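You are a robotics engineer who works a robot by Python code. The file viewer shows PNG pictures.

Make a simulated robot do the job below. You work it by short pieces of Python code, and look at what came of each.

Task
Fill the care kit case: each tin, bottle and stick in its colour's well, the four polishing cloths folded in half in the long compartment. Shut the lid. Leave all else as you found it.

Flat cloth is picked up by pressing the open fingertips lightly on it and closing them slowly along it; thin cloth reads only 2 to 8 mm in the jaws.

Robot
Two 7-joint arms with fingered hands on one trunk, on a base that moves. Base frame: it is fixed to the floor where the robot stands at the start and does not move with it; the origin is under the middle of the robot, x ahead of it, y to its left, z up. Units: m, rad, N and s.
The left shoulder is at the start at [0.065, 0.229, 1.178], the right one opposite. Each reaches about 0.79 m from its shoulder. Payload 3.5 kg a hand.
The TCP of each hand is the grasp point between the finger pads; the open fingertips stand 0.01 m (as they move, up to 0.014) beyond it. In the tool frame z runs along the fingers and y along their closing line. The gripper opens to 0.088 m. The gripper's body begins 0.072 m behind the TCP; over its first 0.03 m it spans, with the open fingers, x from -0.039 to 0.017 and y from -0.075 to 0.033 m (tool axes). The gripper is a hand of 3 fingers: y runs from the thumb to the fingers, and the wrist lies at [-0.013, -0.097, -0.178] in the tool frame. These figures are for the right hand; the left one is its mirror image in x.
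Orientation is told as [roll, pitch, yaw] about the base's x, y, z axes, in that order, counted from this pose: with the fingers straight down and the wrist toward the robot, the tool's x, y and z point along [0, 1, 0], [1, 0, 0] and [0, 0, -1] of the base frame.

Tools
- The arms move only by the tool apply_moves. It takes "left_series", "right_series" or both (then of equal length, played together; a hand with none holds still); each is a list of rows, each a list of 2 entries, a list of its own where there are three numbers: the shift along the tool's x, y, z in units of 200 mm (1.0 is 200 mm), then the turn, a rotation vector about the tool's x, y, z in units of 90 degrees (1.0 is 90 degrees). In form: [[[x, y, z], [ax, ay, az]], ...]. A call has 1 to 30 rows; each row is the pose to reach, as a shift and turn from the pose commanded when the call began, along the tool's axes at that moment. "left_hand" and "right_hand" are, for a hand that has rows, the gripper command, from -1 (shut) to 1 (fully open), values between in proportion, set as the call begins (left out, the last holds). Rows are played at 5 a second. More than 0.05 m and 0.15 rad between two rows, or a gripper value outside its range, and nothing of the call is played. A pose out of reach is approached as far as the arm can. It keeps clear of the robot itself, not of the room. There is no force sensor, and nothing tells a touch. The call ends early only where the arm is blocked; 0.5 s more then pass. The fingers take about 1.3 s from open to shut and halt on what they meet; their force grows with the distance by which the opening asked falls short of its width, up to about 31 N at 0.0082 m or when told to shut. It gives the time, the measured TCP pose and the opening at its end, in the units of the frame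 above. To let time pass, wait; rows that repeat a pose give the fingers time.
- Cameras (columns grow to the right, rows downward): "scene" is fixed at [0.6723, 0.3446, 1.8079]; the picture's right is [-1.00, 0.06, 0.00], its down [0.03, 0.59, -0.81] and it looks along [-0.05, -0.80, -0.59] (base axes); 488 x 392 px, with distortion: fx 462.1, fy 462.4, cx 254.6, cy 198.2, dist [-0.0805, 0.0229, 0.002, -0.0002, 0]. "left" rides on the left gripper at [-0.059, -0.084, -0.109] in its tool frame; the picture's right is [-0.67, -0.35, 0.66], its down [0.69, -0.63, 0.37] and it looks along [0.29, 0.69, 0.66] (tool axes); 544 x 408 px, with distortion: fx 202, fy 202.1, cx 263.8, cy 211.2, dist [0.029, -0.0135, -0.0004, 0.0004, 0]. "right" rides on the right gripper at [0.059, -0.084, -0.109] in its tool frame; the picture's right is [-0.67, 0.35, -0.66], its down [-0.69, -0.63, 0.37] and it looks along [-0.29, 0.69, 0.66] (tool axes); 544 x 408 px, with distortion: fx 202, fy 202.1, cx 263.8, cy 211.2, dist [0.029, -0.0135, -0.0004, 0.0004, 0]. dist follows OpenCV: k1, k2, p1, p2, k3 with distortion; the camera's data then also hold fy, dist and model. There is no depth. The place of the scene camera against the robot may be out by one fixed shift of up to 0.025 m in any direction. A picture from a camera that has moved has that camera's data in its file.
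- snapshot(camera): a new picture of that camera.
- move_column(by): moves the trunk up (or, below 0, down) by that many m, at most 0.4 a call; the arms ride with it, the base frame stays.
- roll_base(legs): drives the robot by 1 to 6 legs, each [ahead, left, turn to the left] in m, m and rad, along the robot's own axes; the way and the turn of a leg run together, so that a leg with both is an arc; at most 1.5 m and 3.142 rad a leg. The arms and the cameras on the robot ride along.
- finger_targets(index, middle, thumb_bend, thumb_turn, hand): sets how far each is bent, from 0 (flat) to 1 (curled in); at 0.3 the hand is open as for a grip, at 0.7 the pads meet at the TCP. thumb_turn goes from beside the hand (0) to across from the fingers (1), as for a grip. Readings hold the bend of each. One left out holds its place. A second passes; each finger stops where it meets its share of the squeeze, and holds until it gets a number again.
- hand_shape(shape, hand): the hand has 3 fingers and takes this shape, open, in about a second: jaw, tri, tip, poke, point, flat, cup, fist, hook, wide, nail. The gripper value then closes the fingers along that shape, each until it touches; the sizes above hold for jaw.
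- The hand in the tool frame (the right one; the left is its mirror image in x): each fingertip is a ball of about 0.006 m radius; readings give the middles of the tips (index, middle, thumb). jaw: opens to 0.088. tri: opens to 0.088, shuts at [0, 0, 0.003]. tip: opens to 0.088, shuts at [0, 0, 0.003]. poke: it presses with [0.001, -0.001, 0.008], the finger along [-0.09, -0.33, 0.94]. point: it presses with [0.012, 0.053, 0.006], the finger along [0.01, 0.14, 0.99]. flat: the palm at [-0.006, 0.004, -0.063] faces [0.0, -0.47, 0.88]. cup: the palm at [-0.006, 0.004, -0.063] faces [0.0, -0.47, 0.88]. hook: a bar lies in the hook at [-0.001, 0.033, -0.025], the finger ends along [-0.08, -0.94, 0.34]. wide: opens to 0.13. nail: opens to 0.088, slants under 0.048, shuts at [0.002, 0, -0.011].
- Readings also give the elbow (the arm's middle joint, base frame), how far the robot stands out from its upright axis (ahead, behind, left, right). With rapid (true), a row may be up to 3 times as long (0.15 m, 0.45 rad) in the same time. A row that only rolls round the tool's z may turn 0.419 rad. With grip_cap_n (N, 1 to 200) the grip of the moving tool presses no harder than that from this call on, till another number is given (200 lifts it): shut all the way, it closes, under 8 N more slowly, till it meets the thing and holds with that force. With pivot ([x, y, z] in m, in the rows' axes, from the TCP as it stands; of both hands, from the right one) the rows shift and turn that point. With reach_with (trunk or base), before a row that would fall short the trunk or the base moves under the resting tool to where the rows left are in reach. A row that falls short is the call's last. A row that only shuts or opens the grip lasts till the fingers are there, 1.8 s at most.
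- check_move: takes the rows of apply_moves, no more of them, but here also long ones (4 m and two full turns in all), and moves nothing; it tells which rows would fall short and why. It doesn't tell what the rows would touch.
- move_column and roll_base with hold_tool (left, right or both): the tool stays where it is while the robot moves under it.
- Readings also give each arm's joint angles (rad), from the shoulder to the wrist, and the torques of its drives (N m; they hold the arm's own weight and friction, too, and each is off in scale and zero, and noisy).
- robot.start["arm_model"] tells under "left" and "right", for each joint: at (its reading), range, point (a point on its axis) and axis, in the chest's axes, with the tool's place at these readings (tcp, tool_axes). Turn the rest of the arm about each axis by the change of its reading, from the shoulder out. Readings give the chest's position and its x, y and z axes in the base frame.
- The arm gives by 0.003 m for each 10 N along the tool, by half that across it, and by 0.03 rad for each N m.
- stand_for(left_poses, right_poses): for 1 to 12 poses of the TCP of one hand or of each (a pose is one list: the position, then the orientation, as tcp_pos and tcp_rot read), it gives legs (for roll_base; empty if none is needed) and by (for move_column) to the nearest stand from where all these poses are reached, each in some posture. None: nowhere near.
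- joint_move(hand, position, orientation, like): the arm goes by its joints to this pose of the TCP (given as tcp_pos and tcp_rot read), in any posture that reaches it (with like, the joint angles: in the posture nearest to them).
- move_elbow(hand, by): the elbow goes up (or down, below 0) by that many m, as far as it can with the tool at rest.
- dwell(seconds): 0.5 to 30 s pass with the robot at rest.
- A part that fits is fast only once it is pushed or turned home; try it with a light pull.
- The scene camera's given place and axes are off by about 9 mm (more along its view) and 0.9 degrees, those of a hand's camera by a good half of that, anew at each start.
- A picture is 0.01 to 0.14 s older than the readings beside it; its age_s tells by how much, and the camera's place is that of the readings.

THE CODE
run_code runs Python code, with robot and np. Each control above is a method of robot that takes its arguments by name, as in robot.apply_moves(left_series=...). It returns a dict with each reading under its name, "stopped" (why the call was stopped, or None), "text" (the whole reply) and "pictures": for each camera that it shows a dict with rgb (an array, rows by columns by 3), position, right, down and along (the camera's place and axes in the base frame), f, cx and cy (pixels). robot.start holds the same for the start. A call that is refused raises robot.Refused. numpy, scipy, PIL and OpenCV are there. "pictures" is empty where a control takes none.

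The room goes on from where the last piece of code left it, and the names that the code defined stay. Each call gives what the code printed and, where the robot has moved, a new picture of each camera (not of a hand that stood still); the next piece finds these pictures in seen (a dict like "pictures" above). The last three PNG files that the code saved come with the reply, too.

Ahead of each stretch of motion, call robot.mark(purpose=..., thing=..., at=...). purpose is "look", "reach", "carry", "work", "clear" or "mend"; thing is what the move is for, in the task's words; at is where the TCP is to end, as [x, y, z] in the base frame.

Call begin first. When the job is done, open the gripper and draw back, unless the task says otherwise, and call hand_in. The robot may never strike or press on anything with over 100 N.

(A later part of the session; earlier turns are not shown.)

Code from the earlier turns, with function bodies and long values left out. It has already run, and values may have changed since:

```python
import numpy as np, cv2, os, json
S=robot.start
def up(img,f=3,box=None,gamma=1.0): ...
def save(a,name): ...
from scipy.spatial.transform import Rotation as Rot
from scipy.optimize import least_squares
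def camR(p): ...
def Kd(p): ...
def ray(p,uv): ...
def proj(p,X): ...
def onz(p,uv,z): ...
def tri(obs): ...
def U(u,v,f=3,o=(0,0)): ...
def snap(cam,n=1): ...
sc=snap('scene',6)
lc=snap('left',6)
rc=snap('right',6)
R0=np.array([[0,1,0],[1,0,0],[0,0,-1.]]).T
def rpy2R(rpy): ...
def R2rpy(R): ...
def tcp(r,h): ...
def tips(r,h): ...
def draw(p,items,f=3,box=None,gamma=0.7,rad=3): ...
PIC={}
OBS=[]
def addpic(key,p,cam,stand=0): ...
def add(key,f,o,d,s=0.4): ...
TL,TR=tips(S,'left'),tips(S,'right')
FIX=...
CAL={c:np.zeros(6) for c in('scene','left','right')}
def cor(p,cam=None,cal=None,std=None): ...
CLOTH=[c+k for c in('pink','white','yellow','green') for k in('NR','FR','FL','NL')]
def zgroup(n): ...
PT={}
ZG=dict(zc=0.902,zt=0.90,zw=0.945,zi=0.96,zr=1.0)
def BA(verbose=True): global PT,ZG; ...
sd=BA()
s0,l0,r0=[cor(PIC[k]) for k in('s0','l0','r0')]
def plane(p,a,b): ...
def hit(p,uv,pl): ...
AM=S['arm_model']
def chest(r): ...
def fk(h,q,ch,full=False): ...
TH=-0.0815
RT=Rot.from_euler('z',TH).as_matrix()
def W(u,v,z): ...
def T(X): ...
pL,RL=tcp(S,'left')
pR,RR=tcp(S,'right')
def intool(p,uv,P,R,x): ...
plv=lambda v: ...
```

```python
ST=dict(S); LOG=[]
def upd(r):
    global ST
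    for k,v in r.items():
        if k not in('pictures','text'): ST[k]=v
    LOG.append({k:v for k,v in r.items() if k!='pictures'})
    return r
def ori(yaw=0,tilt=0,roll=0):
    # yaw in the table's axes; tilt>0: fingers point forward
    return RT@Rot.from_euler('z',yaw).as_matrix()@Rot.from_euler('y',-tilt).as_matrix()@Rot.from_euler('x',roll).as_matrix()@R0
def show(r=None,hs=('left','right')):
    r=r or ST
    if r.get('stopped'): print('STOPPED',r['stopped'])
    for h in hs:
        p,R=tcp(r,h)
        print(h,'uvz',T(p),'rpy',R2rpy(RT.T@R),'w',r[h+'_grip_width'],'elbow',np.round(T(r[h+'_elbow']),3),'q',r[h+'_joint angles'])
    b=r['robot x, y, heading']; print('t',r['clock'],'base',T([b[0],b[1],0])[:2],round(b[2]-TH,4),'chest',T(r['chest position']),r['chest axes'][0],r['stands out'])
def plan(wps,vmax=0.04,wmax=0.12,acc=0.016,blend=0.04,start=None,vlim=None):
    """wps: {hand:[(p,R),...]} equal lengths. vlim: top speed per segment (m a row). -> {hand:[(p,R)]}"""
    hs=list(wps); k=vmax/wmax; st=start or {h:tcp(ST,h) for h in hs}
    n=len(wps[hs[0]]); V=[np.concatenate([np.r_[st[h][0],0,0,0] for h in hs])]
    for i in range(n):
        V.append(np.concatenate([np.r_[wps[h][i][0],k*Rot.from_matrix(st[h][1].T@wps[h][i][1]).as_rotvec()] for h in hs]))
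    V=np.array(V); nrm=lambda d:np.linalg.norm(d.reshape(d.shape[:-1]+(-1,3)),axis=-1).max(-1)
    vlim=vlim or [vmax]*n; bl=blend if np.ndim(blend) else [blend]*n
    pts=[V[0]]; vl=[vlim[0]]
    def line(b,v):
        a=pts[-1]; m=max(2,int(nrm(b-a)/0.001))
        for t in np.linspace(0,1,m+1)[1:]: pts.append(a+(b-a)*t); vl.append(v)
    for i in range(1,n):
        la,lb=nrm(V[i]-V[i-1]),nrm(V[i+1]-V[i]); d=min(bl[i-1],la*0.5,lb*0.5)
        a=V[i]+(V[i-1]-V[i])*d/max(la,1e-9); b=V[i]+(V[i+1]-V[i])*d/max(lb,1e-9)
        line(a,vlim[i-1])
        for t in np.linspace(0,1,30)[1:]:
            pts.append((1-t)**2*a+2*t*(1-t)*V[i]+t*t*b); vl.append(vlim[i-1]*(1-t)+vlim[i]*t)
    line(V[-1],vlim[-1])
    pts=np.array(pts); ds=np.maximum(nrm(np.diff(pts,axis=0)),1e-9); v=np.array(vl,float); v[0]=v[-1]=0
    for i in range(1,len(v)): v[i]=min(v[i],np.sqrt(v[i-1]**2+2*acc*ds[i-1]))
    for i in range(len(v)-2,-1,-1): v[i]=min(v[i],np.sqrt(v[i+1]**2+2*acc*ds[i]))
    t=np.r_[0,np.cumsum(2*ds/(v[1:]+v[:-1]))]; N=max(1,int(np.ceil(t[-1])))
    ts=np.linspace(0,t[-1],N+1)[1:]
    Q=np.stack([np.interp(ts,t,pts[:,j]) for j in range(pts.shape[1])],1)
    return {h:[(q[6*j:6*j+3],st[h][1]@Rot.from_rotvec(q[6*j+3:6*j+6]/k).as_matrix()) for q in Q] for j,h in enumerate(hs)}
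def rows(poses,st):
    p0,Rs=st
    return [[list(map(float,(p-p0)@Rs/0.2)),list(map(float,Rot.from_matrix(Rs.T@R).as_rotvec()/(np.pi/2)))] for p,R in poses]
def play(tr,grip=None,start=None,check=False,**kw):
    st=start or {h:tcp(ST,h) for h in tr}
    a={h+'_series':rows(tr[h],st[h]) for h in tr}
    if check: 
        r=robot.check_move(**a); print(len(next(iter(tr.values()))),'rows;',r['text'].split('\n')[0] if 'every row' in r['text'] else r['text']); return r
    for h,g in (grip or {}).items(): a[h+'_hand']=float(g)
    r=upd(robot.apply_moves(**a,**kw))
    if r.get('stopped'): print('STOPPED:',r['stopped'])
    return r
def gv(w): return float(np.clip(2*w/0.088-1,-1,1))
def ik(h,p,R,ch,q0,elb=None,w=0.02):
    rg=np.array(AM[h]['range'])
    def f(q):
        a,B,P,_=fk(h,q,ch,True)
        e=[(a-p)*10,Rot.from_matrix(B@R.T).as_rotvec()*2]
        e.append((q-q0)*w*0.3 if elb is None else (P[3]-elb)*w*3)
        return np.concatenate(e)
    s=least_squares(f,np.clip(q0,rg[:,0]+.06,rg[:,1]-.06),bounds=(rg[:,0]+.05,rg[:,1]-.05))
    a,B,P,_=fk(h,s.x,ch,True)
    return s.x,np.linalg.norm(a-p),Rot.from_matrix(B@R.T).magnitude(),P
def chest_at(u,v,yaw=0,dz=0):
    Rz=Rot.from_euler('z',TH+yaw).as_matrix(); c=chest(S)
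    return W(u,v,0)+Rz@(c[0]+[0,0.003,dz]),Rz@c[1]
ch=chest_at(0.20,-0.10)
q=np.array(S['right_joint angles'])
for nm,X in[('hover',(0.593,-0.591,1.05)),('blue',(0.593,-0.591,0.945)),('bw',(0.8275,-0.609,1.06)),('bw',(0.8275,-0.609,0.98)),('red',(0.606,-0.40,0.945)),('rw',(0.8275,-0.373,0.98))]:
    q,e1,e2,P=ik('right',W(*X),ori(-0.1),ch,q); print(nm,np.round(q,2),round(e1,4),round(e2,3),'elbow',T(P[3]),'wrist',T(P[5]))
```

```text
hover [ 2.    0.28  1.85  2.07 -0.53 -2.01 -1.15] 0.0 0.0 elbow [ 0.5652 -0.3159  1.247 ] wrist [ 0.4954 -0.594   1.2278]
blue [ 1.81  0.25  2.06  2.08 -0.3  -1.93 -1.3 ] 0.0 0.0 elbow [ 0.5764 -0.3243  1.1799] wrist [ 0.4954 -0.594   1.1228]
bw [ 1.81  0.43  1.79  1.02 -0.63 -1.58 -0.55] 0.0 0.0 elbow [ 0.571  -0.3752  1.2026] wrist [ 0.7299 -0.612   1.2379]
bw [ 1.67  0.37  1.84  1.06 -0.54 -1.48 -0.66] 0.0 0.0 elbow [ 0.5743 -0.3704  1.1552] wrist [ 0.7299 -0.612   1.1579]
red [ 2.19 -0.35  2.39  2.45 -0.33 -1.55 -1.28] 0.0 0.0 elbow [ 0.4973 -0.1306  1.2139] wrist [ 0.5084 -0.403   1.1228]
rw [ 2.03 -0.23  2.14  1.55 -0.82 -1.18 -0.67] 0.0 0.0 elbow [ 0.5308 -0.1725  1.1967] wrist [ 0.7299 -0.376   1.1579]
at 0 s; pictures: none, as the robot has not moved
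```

```python
def swivel(h,P):
    s,e,w=P[1],P[3],P[5]; a=(w-s)/np.linalg.norm(w-s)
    d=np.array([0,0,-1.]); d-=a*(a@d); d/=np.linalg.norm(d); o=np.cross(a,d)*(-1 if h=='right' else 1)
    return np.degrees(np.arctan2((e-s)@o,(e-s)@d))   # 0 down, 90 out, 180 up, -90 in
def sols(h,p,R,ch,n=60,seed=0):
    rs=np.random.RandomState(seed); rg=np.array(AM[h]['range']); out=[]
    for i in range(n):
        q,e1,e2,P=ik(h,p,R,ch,rs.uniform(rg[:,0],rg[:,1]),w=0.002)
        if e1<0.001 and e2<0.01: out.append((swivel(h,P),q,P,np.minimum(q-rg[:,0],rg[:,1]-q).min()))
    return sorted(out,key=lambda a:(np.sign(a[1][5]),a[0]))
for h in('left','right'): print(h,swivel(h,fk(h,S[h+'_joint angles'],chest(S),True)[2]))
for nm,X in[('blue',(0.593,-0.591,0.945)),('bw',(0.8275,-0.609,0.98)),('red',(0.606,-0.40,0.945))]:
    print(nm)
    for s_,q,P,m in sols('right',W(*X),ori(-0.1),ch,36): print('  ',round(s_),np.round(q,2),'elbow',np.round(T(P[3]),2),round(m,2))
```

```text
left 131.78344806381168
right -115.23283635464348
blue
   -159 [ 2.44  0.85  2.52  2.05 -1.01 -0.88 -2.14] elbow [ 0.48 -0.44  1.36] 0.05
   -99 [ 1.8   0.25  2.05  2.08 -0.29 -1.94 -1.29] elbow [ 0.58 -0.32  1.18] 0.43
   -83 [ 1.59  0.16  1.87  2.09  0.02 -2.23 -0.95] elbow [ 0.57 -0.32  1.11] 0.42
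   -57 [ 1.22  0.1   1.55  2.09  0.69 -2.72 -0.24] elbow [ 0.54 -0.33  1.01] 0.14
   -53 [ 1.16  0.1   1.5   2.09  0.83 -2.81 -0.1 ] elbow [ 0.53 -0.34  0.99] 0.05
   5 [ 0.41  0.45  0.86  2.07  1.63 -2.64  0.77] elbow [ 0.36 -0.48  0.9 ] 0.23
   19 [ 0.27  0.59  0.76  2.06  1.6  -2.38  0.75] elbow [ 0.32 -0.52  0.91] 0.45
   50 [-0.03  0.96  0.59  2.05  1.57 -1.8   0.73] elbow [ 0.25 -0.59  0.98] 0.47
   61 [-0.14  1.09  0.55  2.04  1.57 -1.62  0.73] elbow [ 0.23 -0.61  1.02] 0.47
   65 [-0.18  1.14  0.54  2.04  1.56 -1.54  0.73] elbow [ 0.22 -0.62  1.03] 0.47
   98 [-0.66  1.56  0.62  2.01  1.54 -0.95  0.74] elbow [ 0.21 -0.64  1.17] 0.49
   102 [-0.77  1.61  0.68  2.    1.54 -0.88  0.74] elbow [ 0.22 -0.64  1.19] 0.38
   108 [-0.99  1.68  0.83  1.99  1.53 -0.77  0.75] elbow [ 0.22 -0.63  1.21] 0.16
   111 [-1.1   1.7   0.92  1.99  1.52 -0.73  0.75] elbow [ 0.23 -0.63  1.22] 0.05
   128 [ 0.77  2.14 -1.16  2.08  1.5  -0.42  0.76] elbow [ 0.26 -0.61  1.28] 0.43
   151 [-0.04  2.36 -0.58  2.05  1.01 -0.03  1.28] elbow [ 0.31 -0.56  1.34] 0.21
   153 [-0.08  2.38 -0.57  2.05 -0.02 -0.02  2.32] elbow [ 0.31 -0.56  1.34] 0.19
   153 [-0.08  2.38 -0.57  2.05 -0.19 -0.02  2.49] elbow [ 0.31 -0.56  1.34] 0.18
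   -140 [2.26 0.63 2.41 2.06 1.64 1.21 0.56] elbow [ 0.52 -0.39  1.33] 0.16
   -131 [2.16 0.53 2.34 2.07 1.62 1.37 0.57] elbow [ 0.54 -0.37  1.3 ] 0.22
   13 [0.33 0.53 0.8  2.07 2.81 2.48 1.95] elbow [ 0.34 -0.5   0.9 ] 0.05
   13 [0.33 0.53 0.8  2.07 2.81 2.48 1.95] elbow [ 0.34 -0.5   0.9 ] 0.05
   64 [-0.16  1.12  0.54  2.04 -2.5   1.57  2.95] elbow [ 0.22 -0.62  1.03] 0.05
   94 [-0.57  1.51  0.58  2.02 -2.15  1.03 -2.95] elbow [ 0.21 -0.64  1.15] 0.05
   94 [-0.57  1.51  0.58  2.02 -2.15  1.03 -2.95] elbow [ 0.21 -0.64  1.15] 0.05
   94 [-0.57  1.51  0.58  2.02 -2.15  1.03 -2.95] elbow [ 0.21 -0.64  1.15] 0.05
   100 [-0.69  1.58  0.64  2.01 -2.09  0.93 -2.89] elbow [ 0.22 -0.64  1.17] 0.11
   127 [ 0.86  2.13 -1.23  2.09 -1.87  0.44 -2.6 ] elbow [ 0.25 -0.61  1.28] 0.4
   151 [-0.04  2.36 -0.58  2.05 -2.14  0.04 -1.88] elbow [ 0.31 -0.56  1.34] 0.21
   151 [-0.04  2.36 -0.58  2.05 -2.15  0.04 -1.88] elbow [ 0.31 -0.56  1.34] 0.21
   153 [-0.07  2.37 -0.57  2.05 -2.81  0.02 -1.19] elbow [ 0.31 -0.56  1.34] 0.05
   154 [-0.09  2.39 -0.56  2.04  2.46  0.02 -0.17] elbow [ 0.32 -0.56  1.34] 0.18
   161 [-0.2   2.47 -0.53  2.04  1.7   0.14  0.6 ] elbow [ 0.33 -0.54  1.35] 0.09
bw
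   -89 [ 1.68  0.37  1.86  1.06 -0.56 -1.47 -0.67] elbow [ 0.57 -0.37  1.16] 0.71
   -67 [ 1.5   0.35  1.53  1.07 -0.19 -1.67 -0.45] elbow [ 0.57 -0.38  1.11] 0.75
   -48 [ 1.34  0.38  1.25  1.06  0.13 -1.8  -0.24] elbow [ 0.56 -0.4   1.07] 0.78
   -38 [ 1.26  0.41  1.1   1.06  0.29 -1.84 -0.13] elbow [ 0.55 -0.41  1.06] 0.81
   -36 [ 1.25  0.42  1.07  1.06  0.33 -1.85 -0.11] elbow [ 0.55 -0.42  1.06] 0.82
   -16 [ 1.12  0.52  0.79  1.05  0.63 -1.88  0.08] elbow [ 0.53 -0.45  1.04] 0.93
   -7 [ 1.07  0.58  0.66  1.05  0.76 -1.87  0.16] elbow [ 0.52 -0.47  1.03] 0.99
   3 [ 1.02  0.65  0.53  1.05  0.88 -1.84  0.23] elbow [ 0.51 -0.48  1.03] 1.01
   27 [ 0.95  0.85  0.19  1.04  1.17 -1.71  0.36] elbow [ 0.48 -0.53  1.05] 1.01
   30 [ 0.94  0.87  0.14  1.04  1.2  -1.68  0.38] elbow [ 0.48 -0.53  1.05] 1.01
   43 [ 0.93  0.98 -0.05  1.04  1.34 -1.58  0.42] elbow [ 0.47 -0.55  1.07] 1.01
   60 [ 0.97  1.12 -0.33  1.04  1.5  -1.42  0.44] elbow [ 0.45 -0.57  1.09] 1.01
   70 [ 1.02  1.2  -0.52  1.05  1.6  -1.31  0.44] elbow [ 0.45 -0.58  1.11] 1.01
   85 [ 1.15  1.3  -0.86  1.06  1.75 -1.15  0.43] elbow [ 0.44 -0.58  1.15] 1.02
   97 [ 1.3   1.36 -1.17  1.06  1.88 -1.02  0.39] elbow [ 0.44 -0.58  1.17] 0.99
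   117 [ 1.63  1.38 -1.77  1.06  2.14 -0.8   0.28] elbow [ 0.45 -0.57  1.22] 0.72
   124 [ 1.75  1.36 -1.99  1.06  2.27 -0.72  0.2 ] elbow [ 0.46 -0.56  1.23] 0.57
   -135 [1.99 0.6  2.52 1.05 1.26 0.98 1.66] elbow [ 0.56 -0.4   1.25] 0.05
   -135 [1.99 0.6  2.52 1.05 1.26 0.98 1.66] elbow [ 0.56 -0.4   1.25] 0.05
   -94 [1.72 0.38 1.93 1.06 1.68 1.42 1.61] elbow [ 0.57 -0.37  1.17] 0.63
   -6 [1.06 0.59 0.65 1.05 2.72 1.87 2.12] elbow [ 0.52 -0.47  1.03] 0.14
   0 [1.03 0.63 0.57 1.05 2.81 1.85 2.18] elbow [ 0.51 -0.48  1.03] 0.05
   0 [1.03 0.63 0.57 1.05 2.81 1.85 2.18] elbow [ 0.51 -0.48  1.03] 0.05
   130 [ 1.83  1.33 -2.15  1.06 -1.1   0.66  2.94] elbow [ 0.46 -0.56  1.24] 0.06
   143 [ 1.97  1.25 -2.46  1.05 -0.74  0.57  2.79] elbow [ 0.47 -0.54  1.26] 0.11
red
   -106 [ 2.19 -0.35  2.39  2.45 -0.33 -1.55 -1.28] elbow [ 0.5  -0.13  1.21] 0.05
   -34 [ 0.76 -0.35  0.76  2.45  0.86 -2.8   0.52] elbow [ 0.42 -0.23  0.91] 0.05
   -34 [ 0.76 -0.35  0.76  2.45  0.86 -2.8   0.52] elbow [ 0.42 -0.23  0.91] 0.05
   -34 [ 0.76 -0.35  0.76  2.45  0.86 -2.8   0.52] elbow [ 0.42 -0.23  0.91] 0.05
   -33 [ 0.75 -0.34  0.74  2.45  0.89 -2.81  0.55] elbow [ 0.42 -0.23  0.91] 0.05
   29 [ 0.34  0.56  0.18  2.43  1.56 -2.59  1.5 ] elbow [ 0.35 -0.49  0.9 ] 0.08
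   63 [ 0.3   1.1  -0.05  2.43  1.44 -1.98  1.56] elbow [ 0.33 -0.6   1.01] 0.09
   64 [ 0.3   1.11 -0.05  2.43  1.44 -1.97  1.56] elbow [ 0.33 -0.6   1.02] 0.09
   64 [ 0.3   1.12 -0.06  2.43  1.44 -1.96  1.56] elbow [ 0.33 -0.6   1.02] 0.09
   87 [ 0.41  1.47 -0.3   2.43  1.35 -1.58  1.64] elbow [ 0.33 -0.63  1.12] 0.08
   91 [ 0.48  1.55 -0.4   2.44  1.33 -1.5   1.66] elbow [ 0.33 -0.63  1.14] 0.07
   103 [ 0.87  1.71 -0.88  2.46  1.25 -1.3   1.73] elbow [ 0.34 -0.63  1.19] 0.05
   105 [ 0.95  1.72 -0.98  2.46  1.23 -1.28  1.74] elbow [ 0.34 -0.62  1.2 ] 0.05
   105 [ 0.95  1.72 -0.98  2.46  1.23 -1.28  1.74] elbow [ 0.34 -0.62  1.2 ] 0.05
   116 [ 1.99  1.72 -2.16  2.46  1.06 -1.1   1.85] elbow [ 0.36 -0.61  1.26] 0.05
   147 [-0.42  2.52  0.17  2.38  0.86 -0.65  2.18] elbow [ 0.38 -0.52  1.35] 0.05
   -111 [ 2.26 -0.28  2.47  2.45  1.93  1.46  0.91] elbow [ 0.5  -0.14  1.24] 0.06
   -106 [ 2.19 -0.35  2.39  2.45  1.9   1.55  0.95] elbow [ 0.5  -0.13  1.21] 0.05
   -33 [ 0.75 -0.34  0.74  2.45  1.53  2.81  1.19] elbow [ 0.42 -0.23  0.91] 0.05
   38 [0.32 0.7  0.12 2.43 2.81 2.42 2.8 ] elbow [ 0.34 -0.53  0.92] 0.05
   78 [ 0.34  1.34 -0.18  2.43 -2.81  1.73 -2.6 ] elbow [ 0.33 -0.62  1.08] 0.05
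   78 [ 0.34  1.34 -0.18  2.43 -2.81  1.73 -2.6 ] elbow [ 0.33 -0.62  1.08] 0.05
   101 [ 0.73  1.68 -0.72  2.45 -2.63  1.35 -2.19] elbow [ 0.34 -0.63  1.18] 0.06
   103 [ 0.87  1.71 -0.88  2.46 -2.62  1.3  -2.14] elbow [ 0.34 -0.63  1.2 ] 0.05
   105 [ 0.95  1.72 -0.98  2.46 -2.62  1.28 -2.12] elbow [ 0.34 -0.62  1.2 ] 0.05
   116 [ 2.    1.72 -2.16  2.46 -2.67  1.1  -1.89] elbow [ 0.36 -0.61  1.26] 0.05
   145 [-0.43  2.49  0.19  2.37 -2.6   0.67 -1.34] elbow [ 0.37 -0.52  1.35] 0.08
   147 [-0.42  2.52  0.17  2.38 -2.62  0.65 -1.29] elbow [ 0.38 -0.52  1.35] 0.05
at 0 s; pictures: none, as the robot has not moved
```

```python
def iksw(h,p,R,ch,sw,q0=None):
    rg=np.array(AM[h]['range']); q0=np.array([0.5,0.9,0.2,1.7,1.5,-1.7,0.8]) if q0 is None else q0
    def f(q):
        a,B,P,_=fk(h,q,ch,True)
        return np.r_[(a-p)*10,Rot.from_matrix(B@R.T).as_rotvec()*2,(swivel(h,P)-sw)*0.0005]
    s=least_squares(f,np.clip(q0,rg[:,0]+.06,rg[:,1]-.06),bounds=(rg[:,0]+.05,rg[:,1]-.05))
    a,B,P,_=fk(h,s.x,ch,True)
    return s.x,np.linalg.norm(a-p),Rot.from_matrix(B@R.T).magnitude(),P
ch0=chest(S); ch1=chest_at(0.20,-0.10)
def back(p,R):   # pose at the item stand -> same pose relative to the chest now
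    M=ch0[1]@ch1[1].T; return ch0[0]+M@(p-ch1[0]),M@R
goal={'right':back(W(0.63,-0.545,1.07),ori(-0.1)),'left':back(W(0.68,0.12,1.04),ori(0))}
QG={}
for h,sw in(('right',50),('left',55)):
    q,e1,e2,P=iksw(h,*goal[h],ch0,sw); QG[h]=q; print(h,goal[h][0],R2rpy(goal[h][1]),np.round(q,2),e1,e2)
    qa=np.array(S[h+'_joint angles'])
    for t in np.linspace(0,1,9):
        p,R,P,_=fk(h,qa+(q-qa)*t,ch0,True); print('  ',np.round(T(p),2),'wrist',np.round(T(P[5]),2),'elbow',np.round(T(P[3]),2),'z',np.round(R[:,2],2))
```

```text
right [ 0.43  -0.448  1.07 ] [ 0.   0.  -0.1] [ 0.34  1.21  0.47  2.02  1.91 -2.16  1.16] 1.084302386265427e-12 1.0049090846255162e-11
   [ 0.35 -0.43  1.25] wrist [ 0.25 -0.45  1.42] elbow [ 0.3  -0.17  1.38] z [ 0. -0. -1.]
   [ 0.37 -0.5   1.24] wrist [ 0.25 -0.47  1.4 ] elbow [ 0.35 -0.21  1.32] z [ 0.15 -0.06 -0.99]
   [ 0.37 -0.56  1.26] wrist [ 0.24 -0.48  1.39] elbow [ 0.38 -0.26  1.26] z [ 0.27 -0.24 -0.93]
   [ 0.38 -0.6   1.29] wrist [ 0.24 -0.48  1.38] elbow [ 0.38 -0.31  1.2 ] z [ 0.36 -0.44 -0.82]
   [ 0.4  -0.6   1.33] wrist [ 0.25 -0.47  1.38] elbow [ 0.36 -0.36  1.14] z [ 0.44 -0.57 -0.69]
   [ 0.44 -0.57  1.33] wrist [ 0.27 -0.46  1.37] elbow [ 0.33 -0.41  1.09] z [ 0.52 -0.58 -0.63]
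   [ 0.48 -0.51  1.28] wrist [ 0.31 -0.44  1.35] elbow [ 0.28 -0.45  1.06] z [ 0.53 -0.45 -0.72]
   [ 0.5  -0.46  1.19] wrist [ 0.34 -0.43  1.31] elbow [ 0.22 -0.48  1.05] z [ 0.37 -0.25 -0.89]
   [ 0.47 -0.41  1.07] wrist [ 0.37 -0.42  1.25] elbow [ 0.17 -0.51  1.06] z [ 0.  0. -1.]
left [0.48  0.217 1.04 ] [ 0.  0. -0.] [ 0.94  0.92 -0.3   2.18  1.8  -2.41  1.83] 8.519469834218273e-15 1.4371614912475875e-14
   [ 0.4  -0.01  1.35] wrist [ 0.3  -0.01  1.53] elbow [0.21 0.24 1.43] z [ 0. -0. -1.]
   [0.43 0.   1.3 ] wrist [0.34 0.01 1.48] elbow [0.25 0.27 1.4 ] z [-0.07  0.05 -1.  ]
   [0.44 0.03 1.25] wrist [0.37 0.03 1.44] elbow [0.29 0.29 1.35] z [-0.12  0.08 -0.99]
   [0.46 0.05 1.21] wrist [0.39 0.06 1.4 ] elbow [0.31 0.32 1.3 ] z [-0.14  0.07 -0.99]
   [0.47 0.08 1.17] wrist [0.4  0.1  1.36] elbow [0.32 0.35 1.24] z [-0.14  0.05 -0.99]
   [0.47 0.11 1.13] wrist [0.4  0.14 1.32] elbow [0.32 0.38 1.19] z [-0.13  0.02 -0.99]
   [0.48 0.15 1.1 ] wrist [0.4  0.18 1.28] elbow [0.31 0.41 1.14] z [-0.09 -0.01 -1.  ]
   [0.47 0.2  1.07] wrist [0.39 0.22 1.25] elbow [0.28 0.43 1.09] z [-0.05 -0.02 -1.  ]
   [0.46 0.26 1.04] wrist [0.36 0.26 1.22] elbow [0.24 0.46 1.05] z [ 0. -0. -1.]
at 0 s; pictures: none, as the robot has not moved
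```

```python
def mark(purpose,thing,X): robot.mark(purpose=purpose,thing=thing,at=[round(float(a),4) for a in X])
mark('reach','polishing cloths',goal['left'][0])
r=upd(robot.joint_move(hand='left',position=list(map(float,goal['left'][0])),orientation=list(map(float,R2rpy(goal['left'][1]))),like=list(map(float,QG['left'])))); print(r['text'][:300]); show()
mark('reach','blue tin',W(0.63,-0.545,1.07))
r=upd(robot.joint_move(hand='right',position=list(map(float,goal['right'][0])),orientation=list(map(float,R2rpy(goal['right'][1]))),like=list(map(float,QG['right'])))); show()
```

```text
clock: 3.4
left_tcp_pos: [0.48, 0.217, 1.0404]
left_tcp_rot: [0.002, 0.0, 0.003]
left_grip_width: 0.0876
left_shape: jaw
left_bend: [0.3, 0.3, 0.3, 0.97]
left_fingertips: [[-0.0052, 0.0491, 0.002], [0.0095, 0.0504, 0.0026], [0.0007, -0.0503, 0.0015]]
left_joint angles: [0.976, 1.0, -0.367, 2.197, 1.
left uvz [0.4607 0.2554 1.0404] rpy [ 0.002  -0.      0.0845] w 0.0876 elbow [0.234 0.469 1.07 ] q [0.976, 1.0, -0.367, 2.197, 1.787, -2.302, 1.819]
right uvz [ 0.3516 -0.4269  1.2438] rpy [0.     0.002  0.0835] w 0.0876 elbow [ 0.304 -0.169  1.38 ] q [2.45, 0.316, 1.464, 1.969, -0.915, -2.316, -0.941]
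t 3.4 base [ 0.0009 -0.0034] 0.0805 chest [0.0153 0.0016 1.1483] [0.9898, 0.0, -0.1423] [0.54, 0.26, 0.52, 0.52]
left uvz [0.4607 0.2542 1.0404] rpy [0.002  0.002  0.0845] w 0.0876 elbow [0.235 0.469 1.069] q [0.976, 0.997, -0.365, 2.197, 1.791, -2.307, 1.819]
right uvz [ 0.4651 -0.4112  1.0703] rpy [ 0.      0.004  -0.0165] w 0.0879 elbow [ 0.142 -0.527  1.104] q [0.183, 1.398, 0.473, 2.018, 1.89, -1.869, 1.084]
t 7.6 base [ 0.0009 -0.0034] 0.0805 chest [0.0151 0.0004 1.1479] [0.9898, 0.0001, -0.1424] [0.54, 0.26, 0.52, 0.61]
at 8 s; pictures: scene, right, left
```

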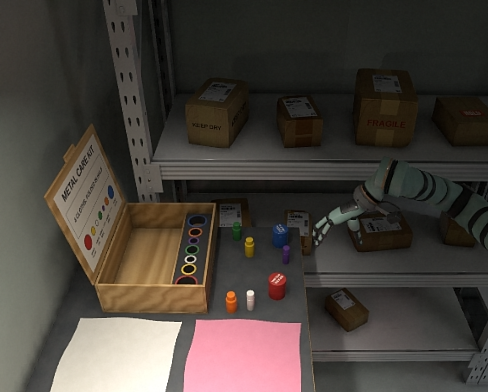

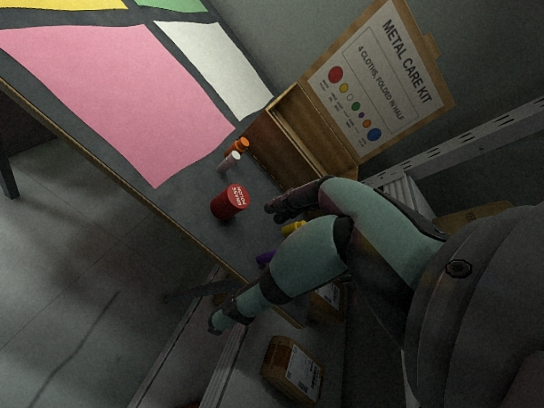

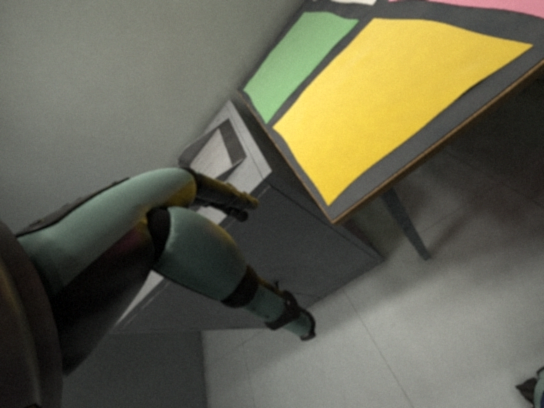

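```python
STAND=0
def look(key,cams=('scene','right'),n=4):
    for c in cams:
        addpic(c[0]+key,snap(c,n),c,STAND); PIC[c[0]+key]['st']=dict(ST)
look('1',('scene','right','left'))
def legs_to(u,v,yaw=0):
    b=ST['robot x, y, heading']; X=W(u,v,0); d=X[:2]-np.array(b[:2]); dth=TH+yaw-b[2]
    # an arc: undo the half turn
    a=b[2]+dth/2; c,s=np.cos(a),np.sin(a); k=1 if abs(dth)<1e-6 else (dth/2)/np.sin(dth/2)
    return [[float(k*(c*d[0]+s*d[1])),float(k*(-s*d[0]+c*d[1])),float(dth)]]
L=legs_to(0.22,-0.045); print(L)
mark('reach','blue tin',W(0.65,-0.49,1.07))
r=upd(robot.roll_base(legs=L)); STAND=1; show()
look('2',('scene','right','left'))
```

```text
[[0.2173259080419282, -0.050357479002385186, -0.0805]]
left uvz [0.6994 0.1735 1.0406] rpy [0.002  0.002  0.0015] w 0.0876 elbow [0.492 0.405 1.069] q [0.976, 0.998, -0.365, 2.197, 1.791, -2.307, 1.82]
right uvz [ 0.6491 -0.49    1.0705] rpy [-0.      0.003  -0.1005] w 0.0879 elbow [ 0.317 -0.579  1.104] q [0.182, 1.398, 0.475, 2.019, 1.892, -1.871, 1.084]
t 9.9 base [ 0.2264 -0.0418] 0.0025 chest [ 0.2349 -0.0427  1.1479] [0.9865, -0.0813, -0.1424] [0.54, 0.26, 0.52, 0.61]
at 10 s; pictures: scene, right, left
```

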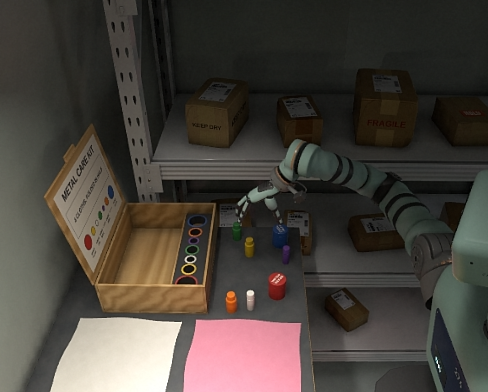

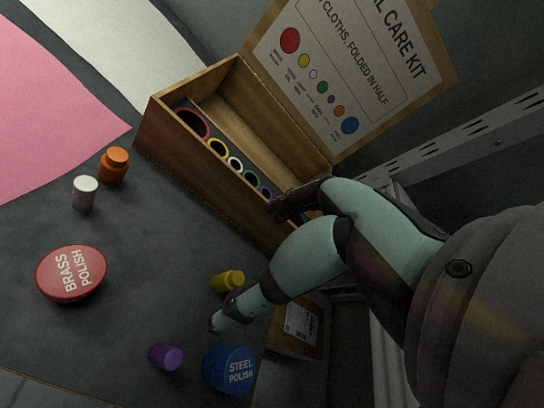

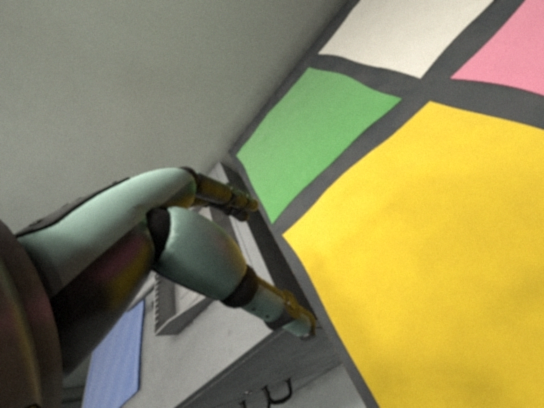

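```python
COL=['red','yellow','white','green','purple','orange','blue']
RAD=dict(red=0.0225,blue=0.021,yellow=0.013,green=0.013,orange=0.013,white=0.009,purple=0.009)
def circ(c,r,n=60,ax=None):
    t=np.linspace(0,2*np.pi,n+1); a,b=(np.array([1,0,0.]),np.array([0,1,0.])) if ax is None else ax
    return np.array(c)+r*(np.cos(t)[:,None]*a+np.sin(t)[:,None]*b)
def model(): return [(PT[n],(255,255,0)) for n in PT]
save(draw(cor(PIC['r2']),model(),6,(120,0,380,220),0.6,rad=4),'s.png')
save(draw(cor(PIC['r2']),model(),6,(20,130,280,408),0.55,rad=4),'l.png')
save(draw(cor(PIC['r1']),model(),6,(130,0,400,280),0.55,rad=4),'r.png')
```

```text
at 10 s; pictures: s.png, l.png, r.png
```

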